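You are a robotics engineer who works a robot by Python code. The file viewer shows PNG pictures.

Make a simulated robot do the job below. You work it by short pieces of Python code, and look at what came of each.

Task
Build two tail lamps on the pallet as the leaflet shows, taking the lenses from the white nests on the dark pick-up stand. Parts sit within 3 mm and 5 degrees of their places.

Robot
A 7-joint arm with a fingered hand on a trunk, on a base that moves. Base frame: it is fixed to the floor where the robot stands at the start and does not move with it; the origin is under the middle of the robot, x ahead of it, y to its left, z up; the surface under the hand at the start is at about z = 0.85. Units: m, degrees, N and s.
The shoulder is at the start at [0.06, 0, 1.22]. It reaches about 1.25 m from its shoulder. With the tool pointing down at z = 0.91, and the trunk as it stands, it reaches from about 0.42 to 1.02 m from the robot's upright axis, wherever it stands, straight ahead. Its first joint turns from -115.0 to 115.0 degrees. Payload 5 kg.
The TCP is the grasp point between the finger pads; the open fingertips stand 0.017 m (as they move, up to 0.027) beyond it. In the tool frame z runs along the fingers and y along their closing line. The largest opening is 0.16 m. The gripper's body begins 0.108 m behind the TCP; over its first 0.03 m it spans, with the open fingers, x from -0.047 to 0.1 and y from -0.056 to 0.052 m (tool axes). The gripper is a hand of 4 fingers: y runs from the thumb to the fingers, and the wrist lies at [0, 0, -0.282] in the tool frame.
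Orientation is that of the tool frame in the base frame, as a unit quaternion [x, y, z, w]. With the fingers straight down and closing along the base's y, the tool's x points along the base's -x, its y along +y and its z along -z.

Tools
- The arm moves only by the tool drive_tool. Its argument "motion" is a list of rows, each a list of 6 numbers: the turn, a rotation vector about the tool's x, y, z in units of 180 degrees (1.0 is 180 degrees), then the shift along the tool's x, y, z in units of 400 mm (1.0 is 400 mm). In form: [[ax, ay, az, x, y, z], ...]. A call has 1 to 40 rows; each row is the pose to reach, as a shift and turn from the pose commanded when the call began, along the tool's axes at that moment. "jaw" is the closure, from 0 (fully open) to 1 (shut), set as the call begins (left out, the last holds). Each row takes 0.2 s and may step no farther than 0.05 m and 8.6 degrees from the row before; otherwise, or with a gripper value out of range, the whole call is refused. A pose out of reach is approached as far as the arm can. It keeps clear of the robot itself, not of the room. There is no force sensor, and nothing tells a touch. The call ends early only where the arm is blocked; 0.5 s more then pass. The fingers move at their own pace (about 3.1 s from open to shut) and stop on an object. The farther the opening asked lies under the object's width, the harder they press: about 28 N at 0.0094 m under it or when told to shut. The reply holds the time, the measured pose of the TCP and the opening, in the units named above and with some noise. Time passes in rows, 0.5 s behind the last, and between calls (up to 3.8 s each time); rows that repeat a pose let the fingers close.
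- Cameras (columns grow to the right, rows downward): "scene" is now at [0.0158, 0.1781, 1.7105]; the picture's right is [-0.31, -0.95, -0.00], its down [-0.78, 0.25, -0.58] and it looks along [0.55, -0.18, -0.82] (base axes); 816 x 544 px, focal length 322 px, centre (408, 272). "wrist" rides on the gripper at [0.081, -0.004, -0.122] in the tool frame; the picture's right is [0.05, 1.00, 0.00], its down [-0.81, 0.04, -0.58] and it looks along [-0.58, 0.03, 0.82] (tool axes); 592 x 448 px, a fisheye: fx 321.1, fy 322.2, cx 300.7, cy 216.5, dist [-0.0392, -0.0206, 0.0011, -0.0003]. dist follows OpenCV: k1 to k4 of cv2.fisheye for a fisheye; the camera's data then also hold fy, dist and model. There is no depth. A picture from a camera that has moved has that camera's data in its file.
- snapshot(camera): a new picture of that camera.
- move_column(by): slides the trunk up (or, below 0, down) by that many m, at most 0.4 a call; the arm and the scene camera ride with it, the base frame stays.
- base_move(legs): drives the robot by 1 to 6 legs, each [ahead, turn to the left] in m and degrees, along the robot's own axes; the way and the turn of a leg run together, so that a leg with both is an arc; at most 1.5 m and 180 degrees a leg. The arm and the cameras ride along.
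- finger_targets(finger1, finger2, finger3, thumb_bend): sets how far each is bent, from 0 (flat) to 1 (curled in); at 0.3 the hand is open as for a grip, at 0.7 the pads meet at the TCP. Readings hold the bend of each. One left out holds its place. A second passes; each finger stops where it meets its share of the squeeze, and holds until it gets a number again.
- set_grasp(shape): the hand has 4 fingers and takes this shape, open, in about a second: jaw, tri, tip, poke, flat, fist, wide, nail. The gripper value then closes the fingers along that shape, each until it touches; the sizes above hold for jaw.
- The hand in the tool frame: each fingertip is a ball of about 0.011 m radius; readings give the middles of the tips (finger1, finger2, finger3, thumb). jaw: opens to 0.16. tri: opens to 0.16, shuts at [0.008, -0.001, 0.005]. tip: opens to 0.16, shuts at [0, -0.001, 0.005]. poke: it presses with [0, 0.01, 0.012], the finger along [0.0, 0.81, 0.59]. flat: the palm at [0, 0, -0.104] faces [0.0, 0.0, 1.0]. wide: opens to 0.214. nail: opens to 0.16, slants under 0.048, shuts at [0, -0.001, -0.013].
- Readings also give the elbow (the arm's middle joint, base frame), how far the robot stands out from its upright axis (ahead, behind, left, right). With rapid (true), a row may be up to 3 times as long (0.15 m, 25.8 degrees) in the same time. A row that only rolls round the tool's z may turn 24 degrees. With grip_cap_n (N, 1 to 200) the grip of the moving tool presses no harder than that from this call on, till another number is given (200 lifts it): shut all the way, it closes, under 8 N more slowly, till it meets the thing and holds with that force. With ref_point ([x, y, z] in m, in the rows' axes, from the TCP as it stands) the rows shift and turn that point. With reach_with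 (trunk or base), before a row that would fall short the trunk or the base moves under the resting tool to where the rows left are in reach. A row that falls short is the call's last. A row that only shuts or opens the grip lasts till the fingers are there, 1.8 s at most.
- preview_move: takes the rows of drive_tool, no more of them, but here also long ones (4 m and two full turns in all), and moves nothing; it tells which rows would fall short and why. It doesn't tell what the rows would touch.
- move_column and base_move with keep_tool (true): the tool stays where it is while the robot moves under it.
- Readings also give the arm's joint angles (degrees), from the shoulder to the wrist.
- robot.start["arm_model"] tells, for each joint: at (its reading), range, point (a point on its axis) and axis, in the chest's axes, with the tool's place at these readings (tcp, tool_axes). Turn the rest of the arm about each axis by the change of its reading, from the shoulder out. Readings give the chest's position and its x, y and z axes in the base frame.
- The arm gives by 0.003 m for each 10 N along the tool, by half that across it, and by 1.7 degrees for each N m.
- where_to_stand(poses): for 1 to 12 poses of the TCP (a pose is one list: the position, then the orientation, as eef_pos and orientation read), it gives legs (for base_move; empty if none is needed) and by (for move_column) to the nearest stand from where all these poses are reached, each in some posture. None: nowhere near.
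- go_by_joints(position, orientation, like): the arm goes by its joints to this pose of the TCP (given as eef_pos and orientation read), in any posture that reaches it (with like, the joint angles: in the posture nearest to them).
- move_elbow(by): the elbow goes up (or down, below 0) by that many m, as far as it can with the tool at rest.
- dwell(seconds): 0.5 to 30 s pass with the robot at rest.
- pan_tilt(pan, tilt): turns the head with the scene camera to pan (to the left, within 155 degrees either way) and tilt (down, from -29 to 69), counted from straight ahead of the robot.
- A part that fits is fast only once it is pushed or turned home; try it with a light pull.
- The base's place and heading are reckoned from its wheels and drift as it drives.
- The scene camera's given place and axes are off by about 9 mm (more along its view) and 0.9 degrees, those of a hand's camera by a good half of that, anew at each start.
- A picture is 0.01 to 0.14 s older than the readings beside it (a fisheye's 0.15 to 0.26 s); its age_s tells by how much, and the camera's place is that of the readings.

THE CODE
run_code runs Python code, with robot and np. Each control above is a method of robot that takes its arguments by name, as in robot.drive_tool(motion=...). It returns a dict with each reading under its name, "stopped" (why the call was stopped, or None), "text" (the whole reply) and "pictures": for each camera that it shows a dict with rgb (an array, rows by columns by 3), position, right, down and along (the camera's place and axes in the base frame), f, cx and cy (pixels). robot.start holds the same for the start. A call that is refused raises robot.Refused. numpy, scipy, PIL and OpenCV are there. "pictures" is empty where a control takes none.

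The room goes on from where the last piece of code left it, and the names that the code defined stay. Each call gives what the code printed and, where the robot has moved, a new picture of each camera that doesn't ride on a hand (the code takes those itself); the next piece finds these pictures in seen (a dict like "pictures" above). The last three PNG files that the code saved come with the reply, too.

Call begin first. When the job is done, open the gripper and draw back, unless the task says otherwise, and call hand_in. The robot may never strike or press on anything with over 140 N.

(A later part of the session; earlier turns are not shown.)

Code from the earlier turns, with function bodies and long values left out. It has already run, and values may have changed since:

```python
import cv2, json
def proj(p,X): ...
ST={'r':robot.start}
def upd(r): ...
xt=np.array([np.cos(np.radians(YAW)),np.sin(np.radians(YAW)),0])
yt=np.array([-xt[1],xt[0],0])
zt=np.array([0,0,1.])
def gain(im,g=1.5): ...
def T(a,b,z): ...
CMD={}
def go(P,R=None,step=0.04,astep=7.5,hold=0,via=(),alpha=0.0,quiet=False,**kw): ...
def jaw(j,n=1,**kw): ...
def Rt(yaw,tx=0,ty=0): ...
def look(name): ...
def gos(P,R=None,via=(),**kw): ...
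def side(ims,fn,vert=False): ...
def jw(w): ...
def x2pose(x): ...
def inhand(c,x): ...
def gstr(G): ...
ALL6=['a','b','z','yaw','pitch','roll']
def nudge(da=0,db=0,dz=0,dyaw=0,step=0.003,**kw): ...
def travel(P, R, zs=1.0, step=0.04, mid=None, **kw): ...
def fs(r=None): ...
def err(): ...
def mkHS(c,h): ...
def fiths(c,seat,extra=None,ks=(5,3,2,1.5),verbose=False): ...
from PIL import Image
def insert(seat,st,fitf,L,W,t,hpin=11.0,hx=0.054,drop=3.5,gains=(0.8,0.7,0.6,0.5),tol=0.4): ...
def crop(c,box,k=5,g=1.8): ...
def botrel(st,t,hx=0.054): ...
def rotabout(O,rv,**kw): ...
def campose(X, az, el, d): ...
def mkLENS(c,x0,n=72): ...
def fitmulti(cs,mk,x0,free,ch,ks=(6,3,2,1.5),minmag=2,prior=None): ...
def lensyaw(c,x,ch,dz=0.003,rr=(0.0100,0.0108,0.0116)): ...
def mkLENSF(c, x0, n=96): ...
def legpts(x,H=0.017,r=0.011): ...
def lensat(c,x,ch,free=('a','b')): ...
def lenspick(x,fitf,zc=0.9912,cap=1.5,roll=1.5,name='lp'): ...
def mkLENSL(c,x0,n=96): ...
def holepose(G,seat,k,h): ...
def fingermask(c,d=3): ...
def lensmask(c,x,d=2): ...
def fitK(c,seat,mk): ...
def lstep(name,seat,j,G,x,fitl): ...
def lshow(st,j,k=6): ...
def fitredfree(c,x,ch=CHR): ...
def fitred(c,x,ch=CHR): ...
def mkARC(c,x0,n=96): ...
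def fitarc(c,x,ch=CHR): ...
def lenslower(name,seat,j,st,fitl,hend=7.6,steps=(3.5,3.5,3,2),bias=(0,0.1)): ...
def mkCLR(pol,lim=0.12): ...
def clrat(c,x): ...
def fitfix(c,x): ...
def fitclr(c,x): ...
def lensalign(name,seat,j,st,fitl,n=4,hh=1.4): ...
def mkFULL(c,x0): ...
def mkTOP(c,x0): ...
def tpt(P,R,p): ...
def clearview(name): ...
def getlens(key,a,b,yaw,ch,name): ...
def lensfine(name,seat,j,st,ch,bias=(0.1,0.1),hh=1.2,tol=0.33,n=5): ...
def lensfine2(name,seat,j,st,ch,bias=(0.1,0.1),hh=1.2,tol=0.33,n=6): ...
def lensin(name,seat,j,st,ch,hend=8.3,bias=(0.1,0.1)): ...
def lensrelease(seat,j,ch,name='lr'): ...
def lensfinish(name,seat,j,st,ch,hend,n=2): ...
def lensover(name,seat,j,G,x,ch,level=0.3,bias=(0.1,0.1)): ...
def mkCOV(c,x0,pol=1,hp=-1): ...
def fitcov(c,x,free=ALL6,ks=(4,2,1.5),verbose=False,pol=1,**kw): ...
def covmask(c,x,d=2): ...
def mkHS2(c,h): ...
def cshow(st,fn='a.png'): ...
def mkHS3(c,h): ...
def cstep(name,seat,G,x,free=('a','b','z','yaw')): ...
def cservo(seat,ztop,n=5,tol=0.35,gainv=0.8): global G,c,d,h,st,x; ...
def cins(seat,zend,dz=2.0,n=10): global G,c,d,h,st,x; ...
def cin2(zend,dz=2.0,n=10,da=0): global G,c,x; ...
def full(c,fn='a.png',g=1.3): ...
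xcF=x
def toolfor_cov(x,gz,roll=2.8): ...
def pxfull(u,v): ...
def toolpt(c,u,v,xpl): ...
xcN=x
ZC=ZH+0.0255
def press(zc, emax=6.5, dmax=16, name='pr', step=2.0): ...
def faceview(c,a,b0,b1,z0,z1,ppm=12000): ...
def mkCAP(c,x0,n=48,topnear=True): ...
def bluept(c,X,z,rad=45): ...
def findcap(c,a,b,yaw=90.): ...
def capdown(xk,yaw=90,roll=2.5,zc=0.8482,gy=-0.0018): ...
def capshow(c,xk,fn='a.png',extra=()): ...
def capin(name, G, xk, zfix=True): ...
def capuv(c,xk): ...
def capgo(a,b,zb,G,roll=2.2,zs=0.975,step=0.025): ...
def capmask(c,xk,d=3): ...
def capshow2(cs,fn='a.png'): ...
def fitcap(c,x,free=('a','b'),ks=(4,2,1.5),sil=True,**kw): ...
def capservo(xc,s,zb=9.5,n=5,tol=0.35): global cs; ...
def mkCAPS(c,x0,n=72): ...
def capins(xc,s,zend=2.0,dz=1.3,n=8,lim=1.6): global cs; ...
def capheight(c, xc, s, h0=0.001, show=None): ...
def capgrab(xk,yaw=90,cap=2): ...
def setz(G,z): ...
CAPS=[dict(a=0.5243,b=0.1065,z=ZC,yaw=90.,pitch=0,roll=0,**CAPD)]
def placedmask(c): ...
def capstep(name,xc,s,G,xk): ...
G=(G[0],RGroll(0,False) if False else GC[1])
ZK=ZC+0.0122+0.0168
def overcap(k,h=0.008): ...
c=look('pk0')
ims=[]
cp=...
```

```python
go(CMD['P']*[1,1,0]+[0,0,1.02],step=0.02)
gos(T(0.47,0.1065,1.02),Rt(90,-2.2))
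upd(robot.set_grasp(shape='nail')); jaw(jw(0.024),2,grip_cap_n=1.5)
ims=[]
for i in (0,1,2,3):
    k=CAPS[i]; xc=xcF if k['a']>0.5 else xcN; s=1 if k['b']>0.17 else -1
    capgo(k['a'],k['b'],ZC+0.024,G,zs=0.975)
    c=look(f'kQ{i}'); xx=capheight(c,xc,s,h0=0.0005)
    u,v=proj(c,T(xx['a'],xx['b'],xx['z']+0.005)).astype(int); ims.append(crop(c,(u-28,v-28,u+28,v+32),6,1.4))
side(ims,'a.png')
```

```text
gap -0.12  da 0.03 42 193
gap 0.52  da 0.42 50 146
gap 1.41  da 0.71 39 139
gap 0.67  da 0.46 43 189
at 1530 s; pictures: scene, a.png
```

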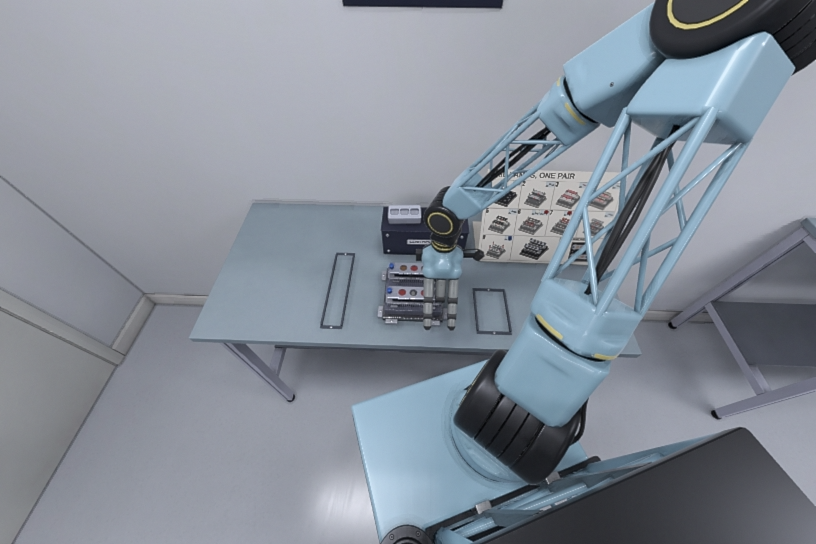

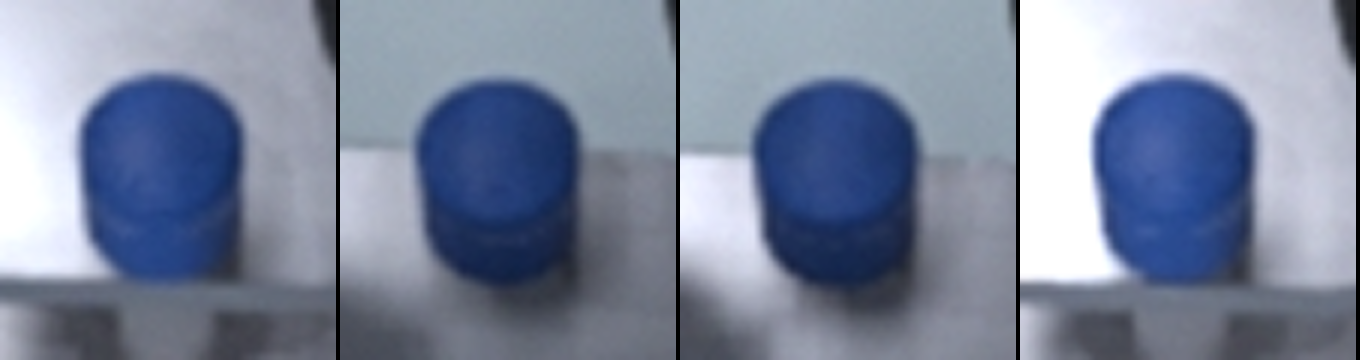

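```python
def pulltest(k,xx,cap=1.5,lift=3.0):
    xc=xcF if k['a']>0.5 else xcN; s=1 if k['b']>0.17 else -1
    c=look('pt'); xx=capheight(c,xc,s,h0=0.0005)
    for hh in(0.008,0.0012):
        g=np.array([0.0002,-0.0017,-0.0016+hh]); P=x2pose(xx)[0]-CMD['R'].apply(g)
        go(CMD['P']+(P-c['toolP']),step=0.004); c=look('pt'); xx=capheight(c,xc,s,h0=0.0005); print(gstr(inhand(c,xx)))
    jaw(1,3,grip_cap_n=cap); fs()
    c0=look('pt0'); x0=capheight(c0,xc,s,h0=0.0005); print(gstr(inhand(c0,x0)),capuv(c0,x0))
    nudge(0,0,lift,step=0.001); c1=look('pt1'); x1_=capheight(c1,xc,s,h0=0.0015); print(gstr(inhand(c1,x1_)),capuv(c1,x1_),err()); fs()
    u,v=proj(c0,T(x0['a'],x0['b'],x0['z']+0.005)).astype(int); box=(u-50,v-60,u+50,v+45)
    side([crop(cc,box,6,1.4) for cc in(c0,c1)],'a.png')
pulltest(CAPS[3],xx)
```

```text
gap 0.68  da 0.46 47 194
gap 0.57  da 0.55 36 197
inhand [ 0.4  -1.07  5.51] ypr [ 0.03 -0.14 -2.26]
gap 0.49  da 0.32 43 199
inhand [-0.03 -1.03  0.35] ypr [ 0.08 -0.08 -2.27]
t 1535.5 w 0.0106 [0.07, 0.73, 0.04, 0.58] yz [(117.3, -9.1), (14.1, -12.2), (121.4, -12.2), (-18.7, -13.6)]
gap 0.64  da 0.03 53 177
inhand [ 0.27 -1.54 -0.34] ypr [ 0.08 -0.08 -2.26] [294.63 209.34 295.13 223.52]
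gap 0.88  da -0.10 46 164
inhand [ 1.06 -1.25  2.98] ypr [ 0.04 -0.1  -2.16] [295.46 204.06 295.97 217.66] [-0.  -1.7  1.1]
t 1537.7 w 0.0078 [0.04, 0.73, 0.05, 0.59] yz [(121.5, -13.2), (13.7, -12.0), (118.5, -10.0), (-16.3, -13.8)]
at 1538 s; pictures: scene, a.png
```

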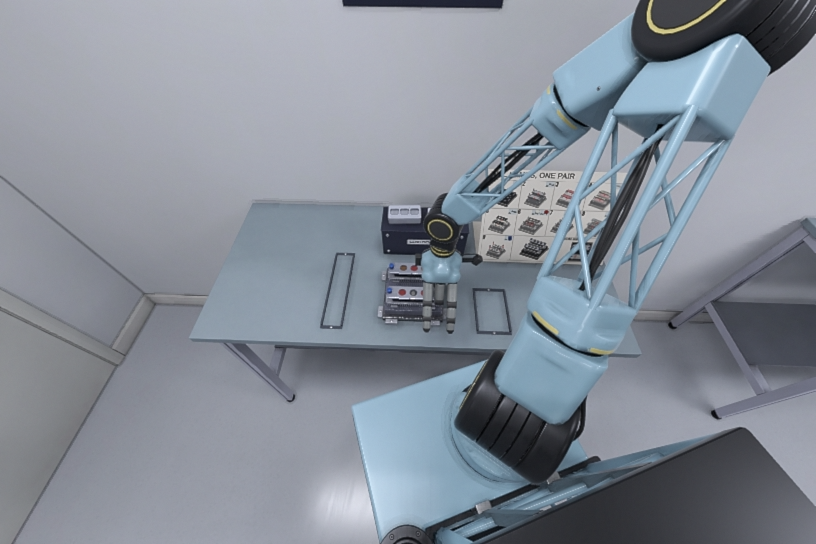

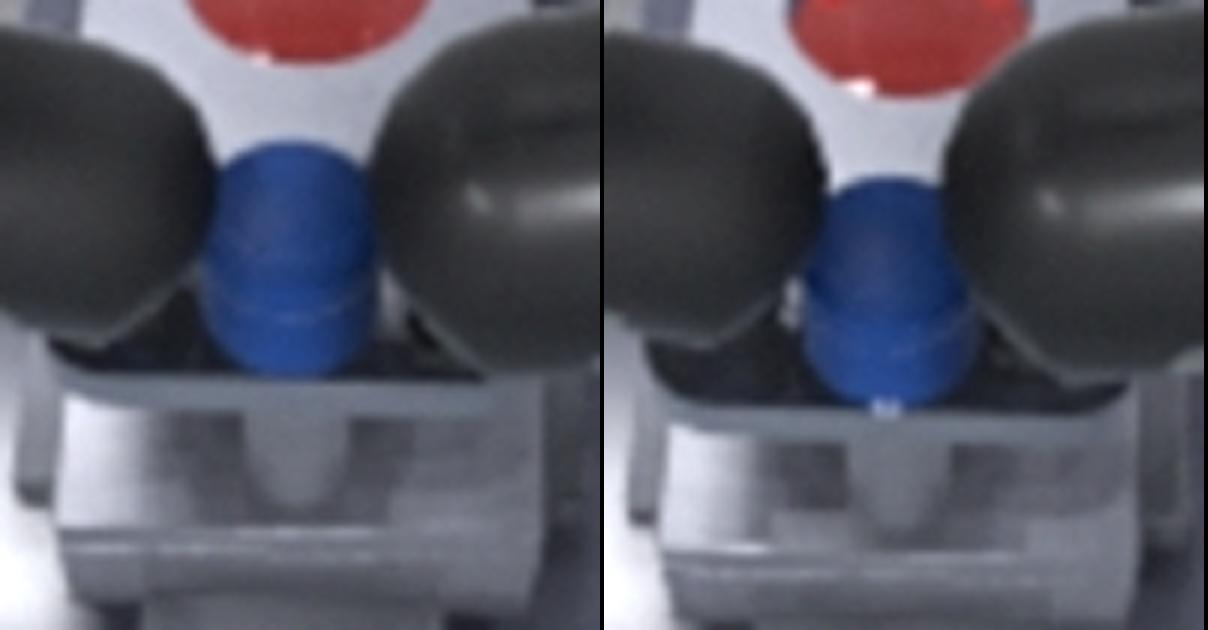

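```python
def pulltest(k,cap=1.5,lift=3.0):
    xc=xcF if k['a']>0.5 else xcN; s=1 if k['b']>0.17 else -1
    capgo(k['a'],k['b'],ZC+0.022,G,zs=0.975)
    c=look('pt'); xx=capheight(c,xc,s,h0=0.0005)
    for hh in(0.008,0.0005):
        g=np.array([0.0002,-0.0016,-0.0016+hh]); P=x2pose(xx)[0]-CMD['R'].apply(g)
        go(CMD['P']+(P-c['toolP']),step=0.004); c=look('pt'); xx=capheight(c,xc,s,h0=0.0005)
    jaw(1,3,grip_cap_n=cap); fs()
    c0=look('pt0'); x0=capheight(c0,xc,s,h0=0.0005); print('  shut',gstr(inhand(c0,x0)),capuv(c0,x0))
    nudge(0,0,lift,step=0.001); c1=look('pt1'); x1_=capheight(c1,xc,s,h0=0.0015); print('  pulled',gstr(inhand(c1,x1_)),capuv(c1,x1_),err()); fs()
    u,v=proj(c0,T(x0['a'],x0['b'],x0['z']+0.005)).astype(int); box=(u-45,v-45,u+45,v+45)
    slipped=capuv(c0,x0)[1]-capuv(c1,x1_)[1]
    if slipped<2.0: nudge(0,0,-lift+0.5,step=0.001)
    jaw(jw(0.024),3); go(CMD['P']+0.02*zt,step=0.004)
    return np.vstack([crop(cc,box,5,1.4) for cc in(c0,c1)]),slipped
jaw(jw(0.024),3); go(CMD['P']+0.02*zt,step=0.004)
res=[]
for i in(2,1,0):
    print('cap',i); res.append(pulltest(CAPS[i])); print('slip px',res[-1][1])
side([r[0] for r in res],'a.png')
```

```text
cap 2
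gap 2.72  da 0.41 41 137
gap 1.18  da 0.41 44 114
gap -0.22  da 0.09 45 111
t 1548.4 w 0.0101 [0.04, 0.73, 0.06, 0.57] yz [(120.9, -10.9), (14.7, -12.0), (118.8, -9.7), (-20.2, -14.5)]
gap -0.29  da -0.11 48 113
  shut inhand [-0.01 -2.32 -1.32] ypr [ 0.07 -0.   -2.18] [292.88 210.92 293.24 225.29]
gap 0.37  da -0.32 43 116
  pulled inhand [-0.06 -2.16  2.15] ypr [ 0.11 -0.06 -2.2 ] [293.39 206.92 293.78 220.73] [ 0.8 -1.6  1.3]
t 1550.4 w 0.0082 [0.04, 0.73, 0.08, 0.58] yz [(120.9, -10.9), (14.4, -12.4), (118.0, -9.2), (-19.1, -13.1)]
slip px 4.0
cap 1
gap 0.76  da 0.37 45 141
gap -0.47  da 0.21 47 121
gap -0.67  da 0.26 51 115
t 1560.3 w 0.0105 [0.04, 0.73, 0.07, 0.57] yz [(122.7, -11.9), (15.0, -10.3), (119.0, -10.7), (-20.0, -13.8)]
gap -0.39  da 0.10 50 119
  shut inhand [ 0.97 -2.13 -0.94] ypr [ 0.02 -0.13 -2.22] [293.4  208.71 293.81 222.92]
gap -0.68  da 0.15 44 122
  pulled inhand [ 0.71 -2.37  2.01] ypr [ 0.05 -0.13 -2.12] [293.01 205.69 293.34 219.45] [ 1.9 -0.9 -0.5]
t 1562.2 w 0.0099 [0.04, 0.73, 0.07, 0.57] yz [(121.5, -10.8), (13.8, -11.1), (117.9, -9.0), (-18.9, -14.1)]
slip px 3.0200000000000102
cap 0
gap -0.03  da 0.45 44 195
gap -0.12  da 0.31 49 182
gap 0.04  da 0.34 45 197
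t 1572.5 w 0.0106 [0.06, 0.73, 0.06, 0.57] yz [(119.6, -10.8), (15.1, -11.0), (117.4, -8.9), (-20.9, -13.8)]
gap 0.12  da 0.20 53 180
  shut inhand [-0.39 -1.97 -1.69] ypr [ 0.05 -0.06 -2.23] [293.58 212.08 294.   226.52]
gap 0.21  da 0.15 51 177
  pulled inhand [-0.28 -2.2   0.33] ypr [ 0.1  -0.03 -2.22] [293.21 209.44 293.6  223.55] [-0.  -1.2  0.3]
t 1574.6 w 0.01 [0.08, 0.73, 0.06, 0.57] yz [(116.6, -8.8), (14.2, -10.3), (117.4, -8.9), (-18.3, -13.8)]
slip px 2.640000000000015
at 1577 s; pictures: scene, a.png
```

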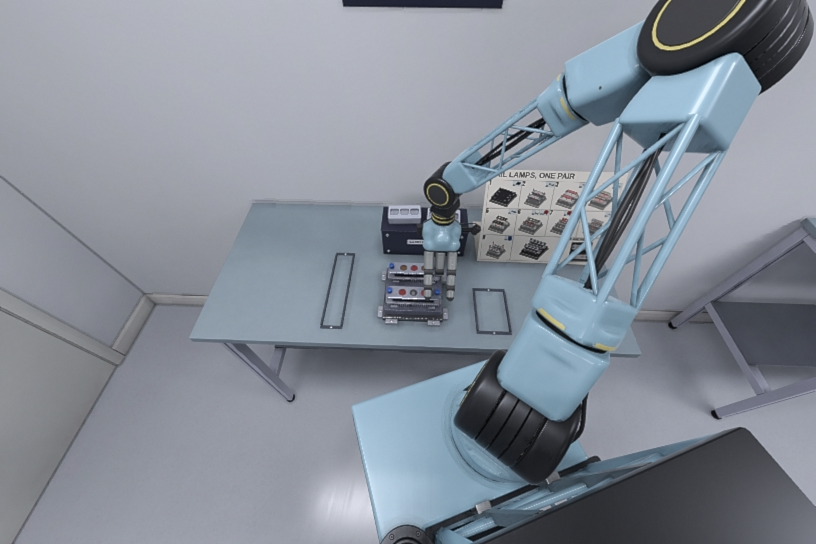

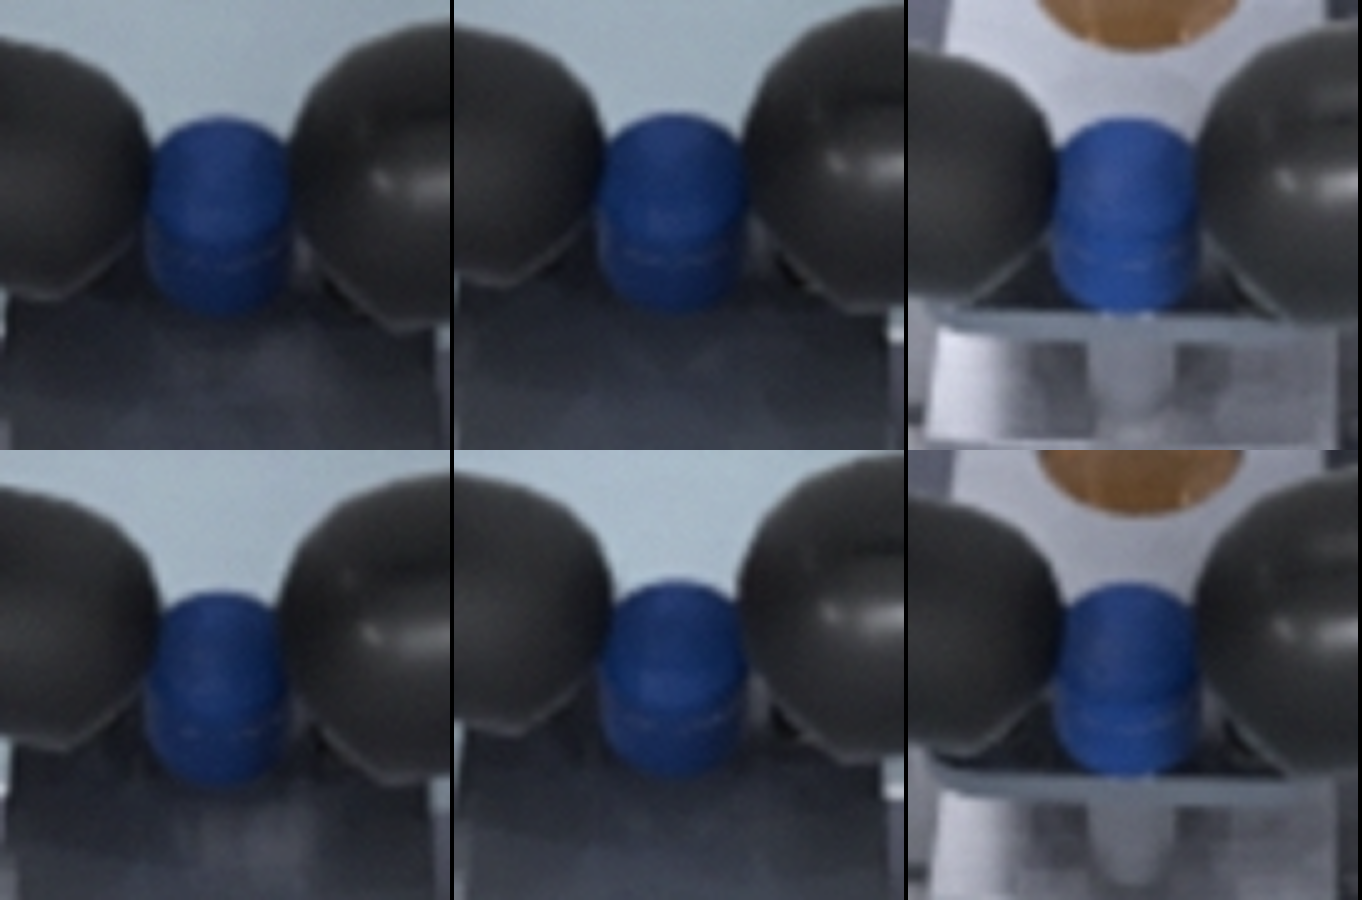

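```python
go(CMD['P']*[1,1,0]+[0,0,1.02],step=0.02)
gos(T(0.48,0.06,1.02),Rt(90,0))
upd(robot.set_grasp(shape='jaw')); jaw(0,2,grip_cap_n=200); fs()
gos(T(0.48,0.10,0.99),Rt(90,0)); f1=look('fin1')
gos(T(0.48,-0.015,0.99)); gos(T(0.48,-0.015,0.915),step=0.02); f2=look('fin2')
gos(T(0.48,-0.015,1.03)); gos(T(0.46,0.1745,1.03),Rt(0,0)); gos(T(0.46,0.1745,0.99),step=0.02); f3=look('fin3')
full(f1,'a.png'); full(f2,'b.png'); full(f3,'c.png')
for cc in(f1,f3):
    for xc in(xcN,xcF): fitcov(cc,dict(xc,pitch=0,roll=0),ALL6,ks=(6,4,2,1.5),masks=[placedmask(cc)],verbose=True)
```

```text
t 1580.5 w 0.1594 [0.3, 0.3, 0.3, 0.3] yz [(90.1, 5.8), (90.1, 5.7), (89.3, 6.6), (-92.8, 4.0)]
pitch=0.47 roll=-0.57 bias=0.00 L=149.70 W=39.60 R=11.35 r=2.60 t=4.00 a=436.64 b=173.22 z=939.81 yaw=89.83 | inl 230/318 rms 0.25
pitch=0.35 roll=0.47 bias=0.00 L=149.70 W=39.60 R=11.35 r=2.60 t=4.00 a=524.40 b=173.97 z=939.97 yaw=90.17 | inl 223/318 rms 0.19
pitch=0.85 roll=-3.68 bias=0.00 L=149.70 W=39.60 R=11.35 r=2.60 t=4.00 a=435.26 b=174.51 z=939.34 yaw=89.43 | inl 177/318 rms 0.28
pitch=-0.01 roll=-0.51 bias=0.00 L=149.70 W=39.60 R=11.35 r=2.60 t=4.00 a=523.91 b=175.15 z=938.74 yaw=90.20 | inl 243/318 rms 0.21
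at 1590 s; pictures: scene, a.png, b.png, c.png
```

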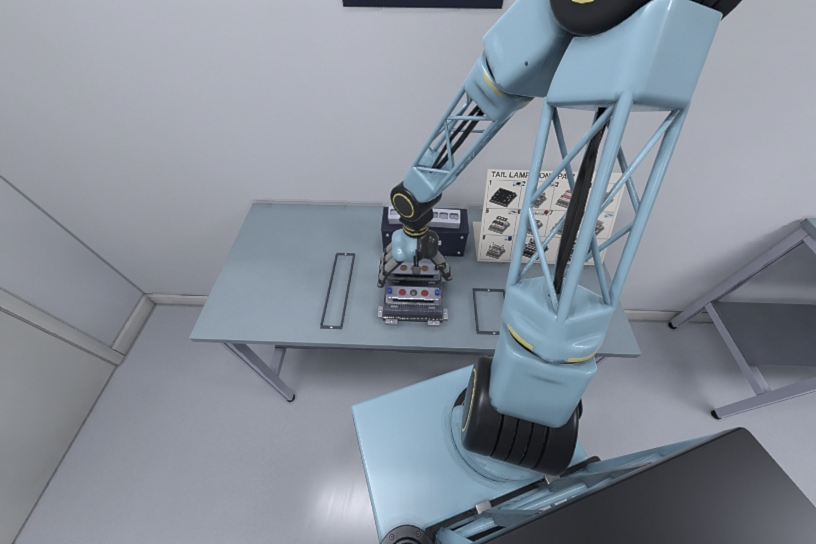

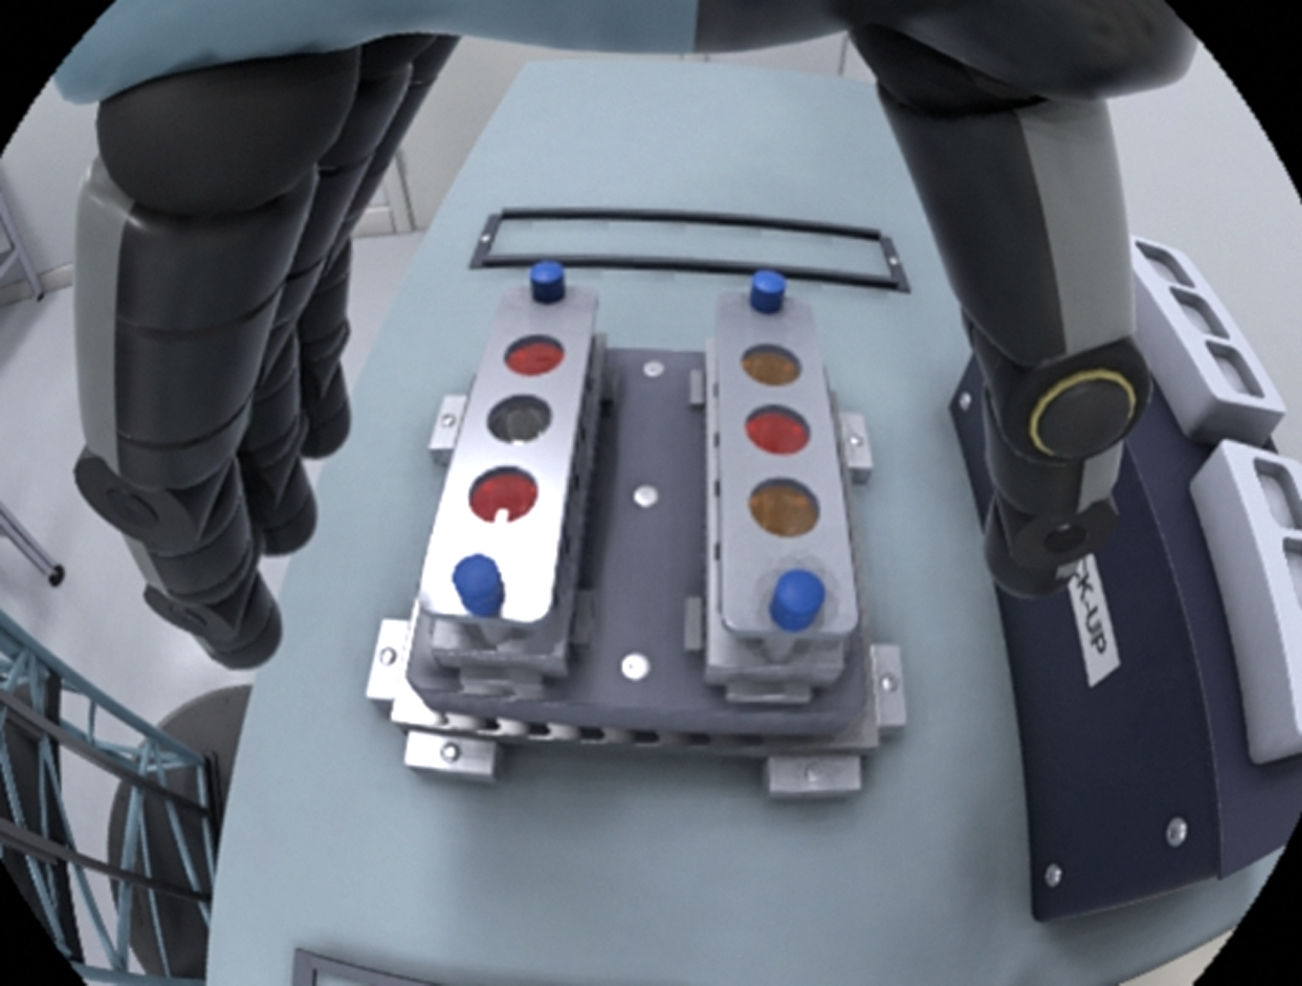

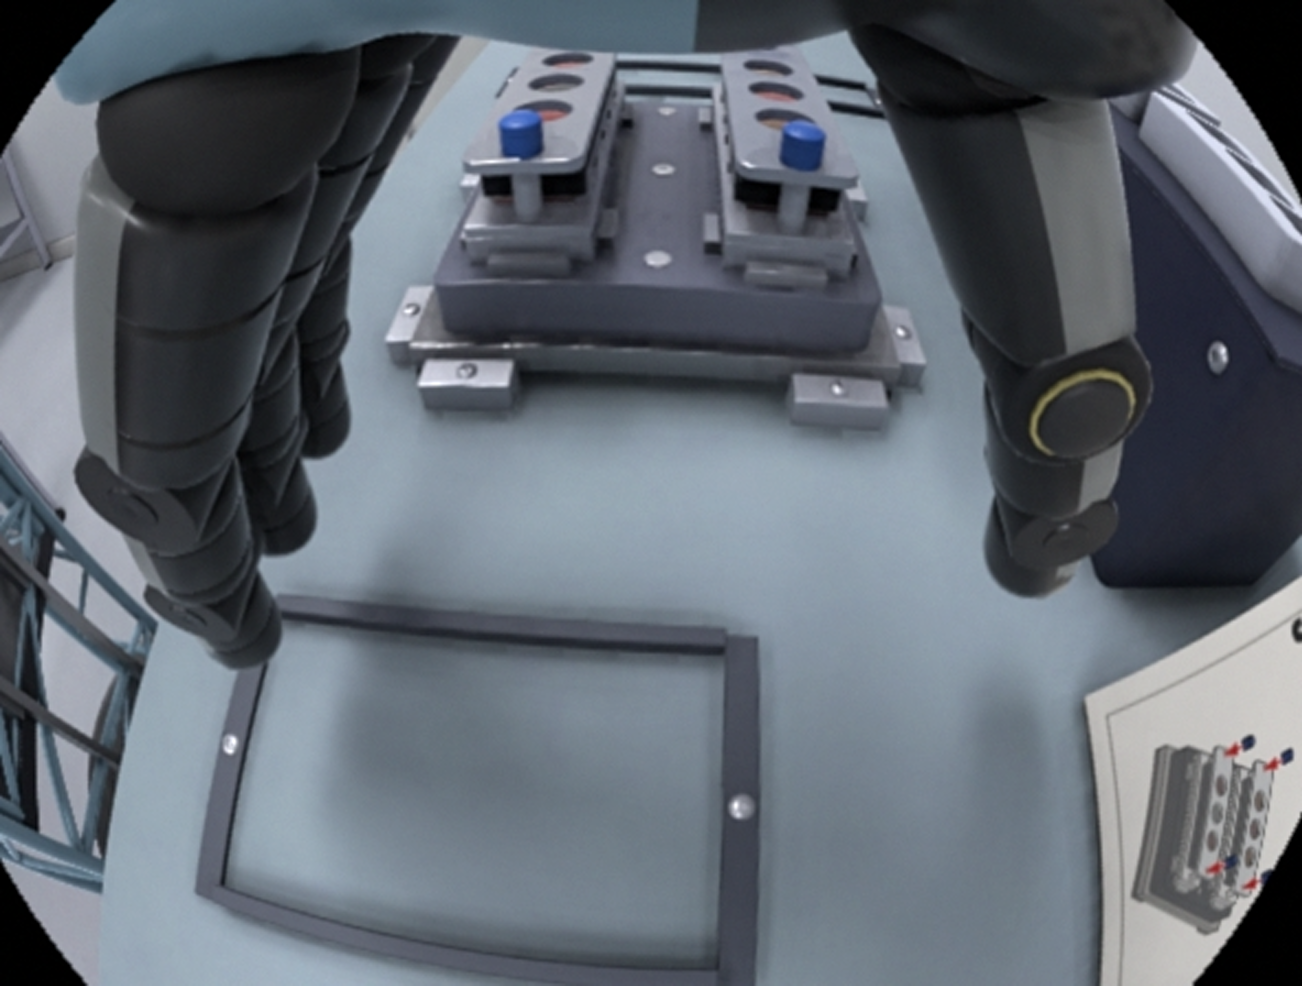

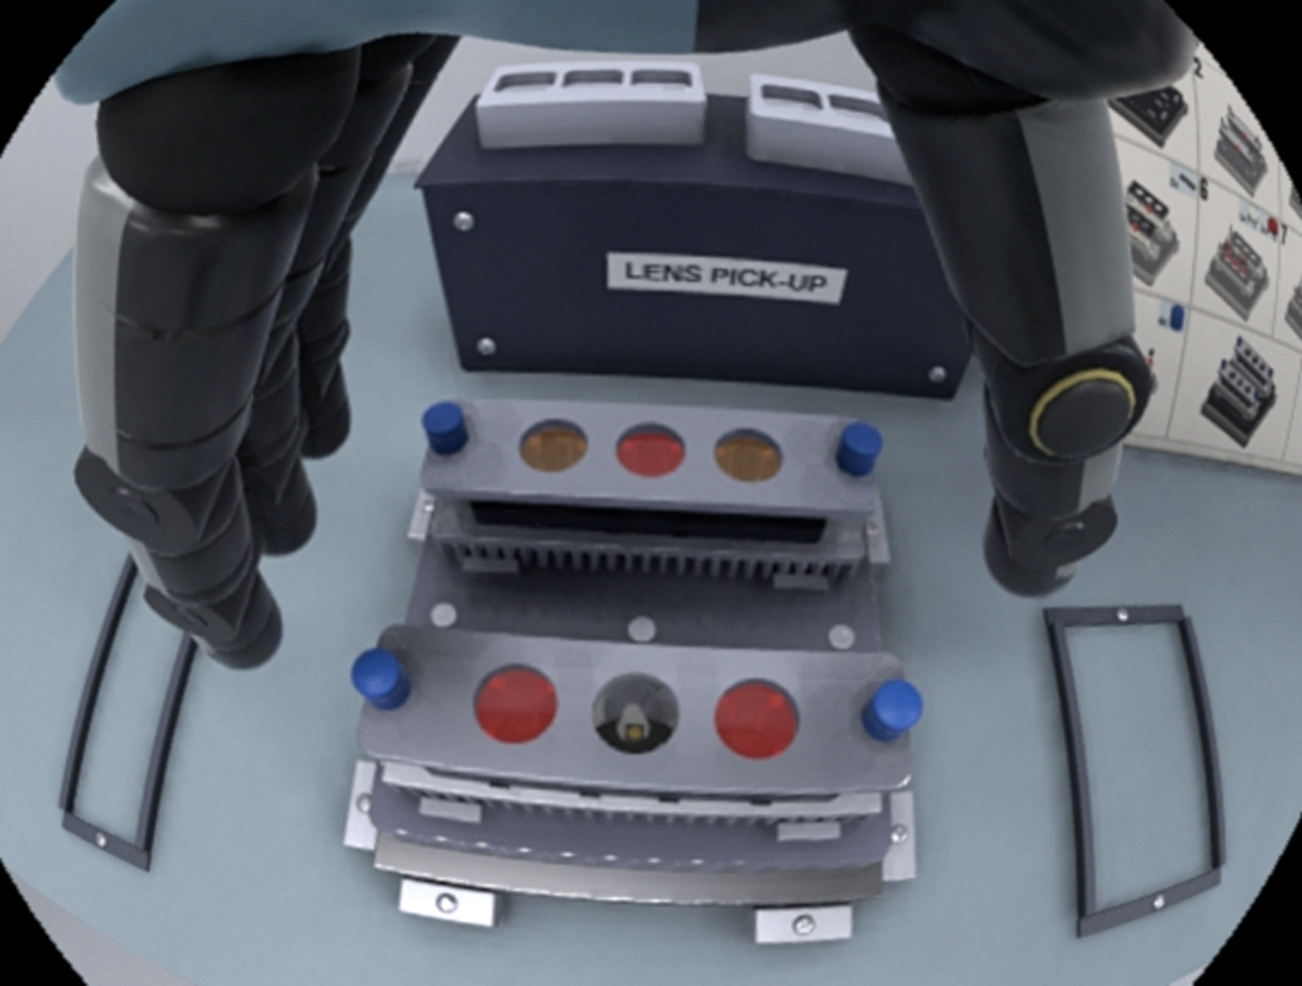

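```python
def endview(c,b,a0,a1,z0,z1,ppm=9000):
    As=np.arange(a0,a1,1/ppm); zs=np.arange(z1,z0,-1/ppm); A,Z=np.meshgrid(As,zs)
    X=A[...,None]*xt+b*yt+Z[...,None]*zt; uv=proj(c,X.reshape(-1,3)).reshape(*A.shape,2).astype(np.float32)
    return cv2.remap(gain(c['rgb'],1.4),uv[...,0],uv[...,1],cv2.INTER_CUBIC)
Image.fromarray(endview(f2,0.0995,0.40,0.56,0.885,0.965)).save('a.png')
for xc in(xcN,xcF): fitcov(f2,dict(xc,pitch=0,roll=0),ALL6,ks=(4,2,1.5),masks=[placedmask(f2)],verbose=True)
gos(T(0.46,0.1745,1.10)); gos(T(0.43,-0.20,1.15),Rt(0,0))
s=robot.snapshot(camera='scene')['pictures']['scene']['rgb']
s0=robot.start['pictures']['scene']['rgb'] if 'scene' in robot.start.get('pictures',{}) else None
if s0 is not None:
    Image.fromarray(cv2.resize(np.vstack([s0[150:370,170:660],s[150:370,170:660]]),None,fx=2.8,fy=2.8,interpolation=cv2.INTER_CUBIC)).save('b.png')
fs()
```

```text
pitch=0.36 roll=0.31 bias=0.00 L=149.70 W=39.60 R=11.35 r=2.60 t=4.00 a=438.01 b=167.91 z=942.11 yaw=89.68 | inl 147/318 rms 0.25
pitch=0.21 roll=-0.54 bias=0.00 L=149.70 W=39.60 R=11.35 r=2.60 t=4.00 a=523.88 b=172.71 z=940.57 yaw=89.91 | inl 138/318 rms 0.25
t 1593.3 w 0.1595 [0.3, 0.3, 0.3, 0.3] yz [(90.1, 5.8), (90.1, 5.7), (90.9, 6.0), (-92.8, 4.0)]
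at 1593 s; pictures: scene, a.png, b.png
```

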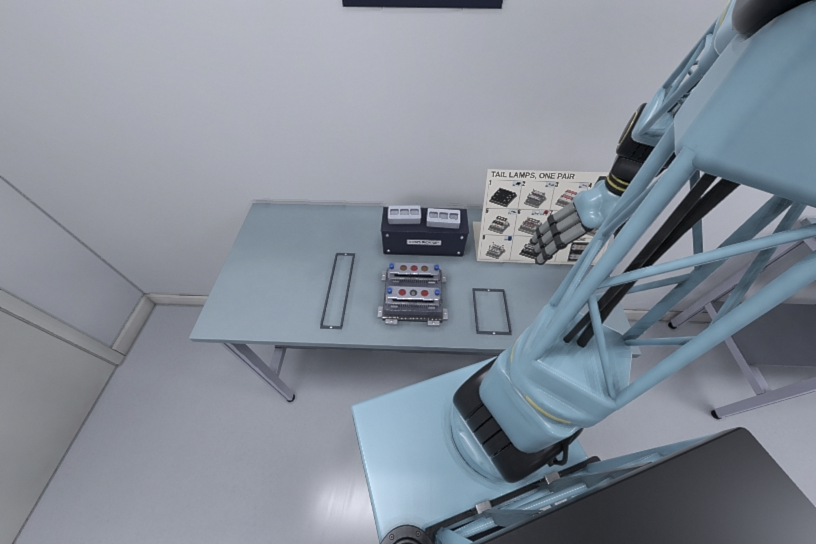

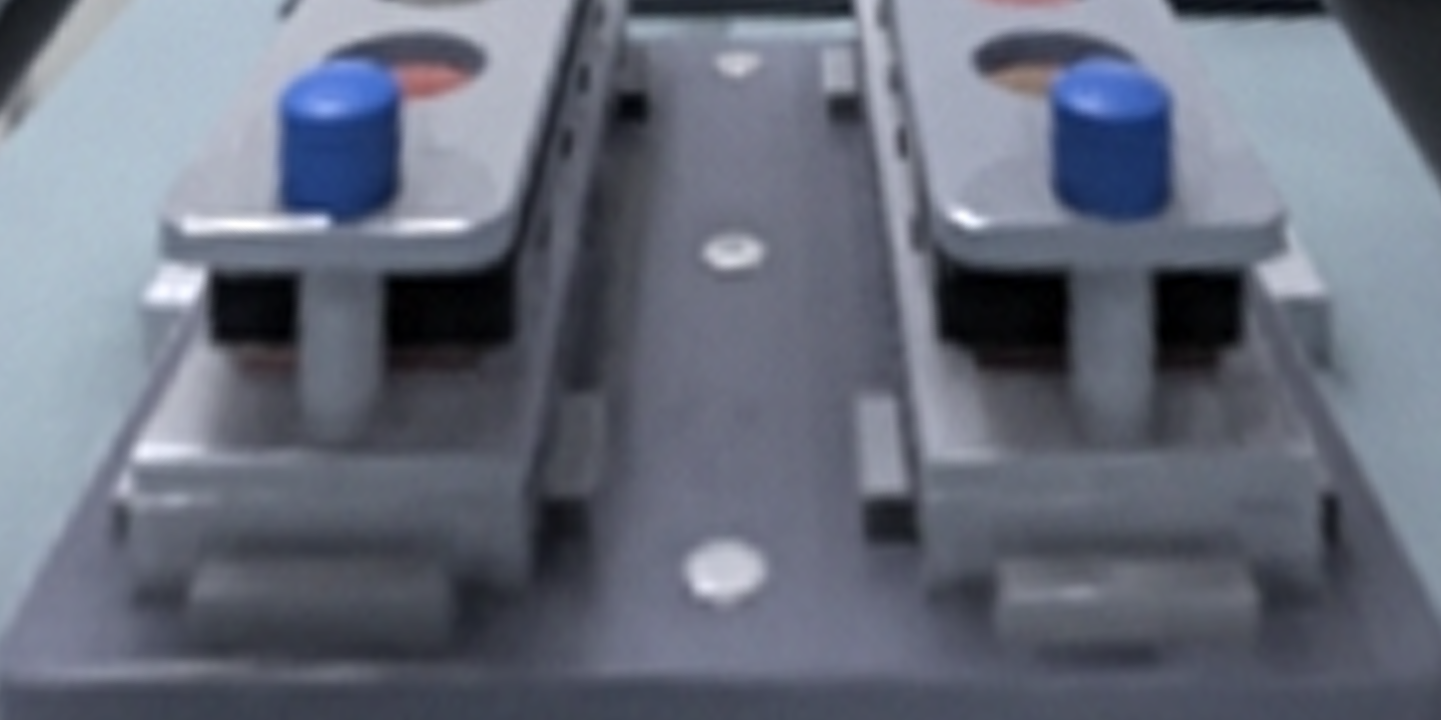

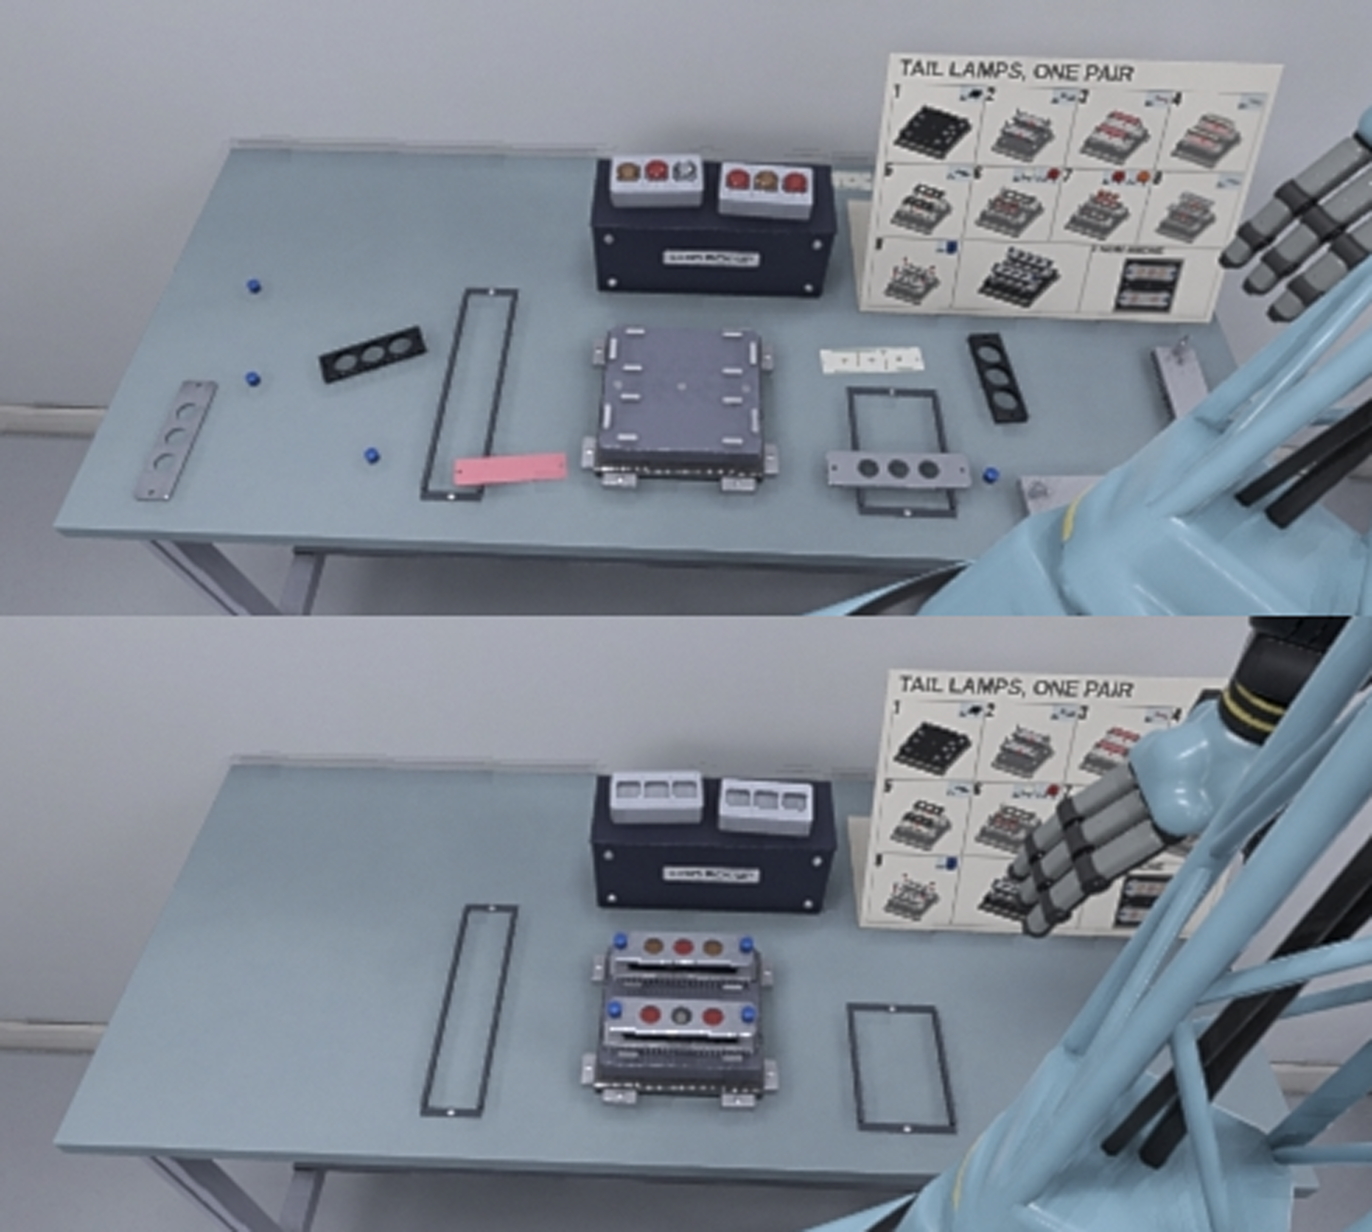

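Request:
hand_in()

```text
Handed in.
```

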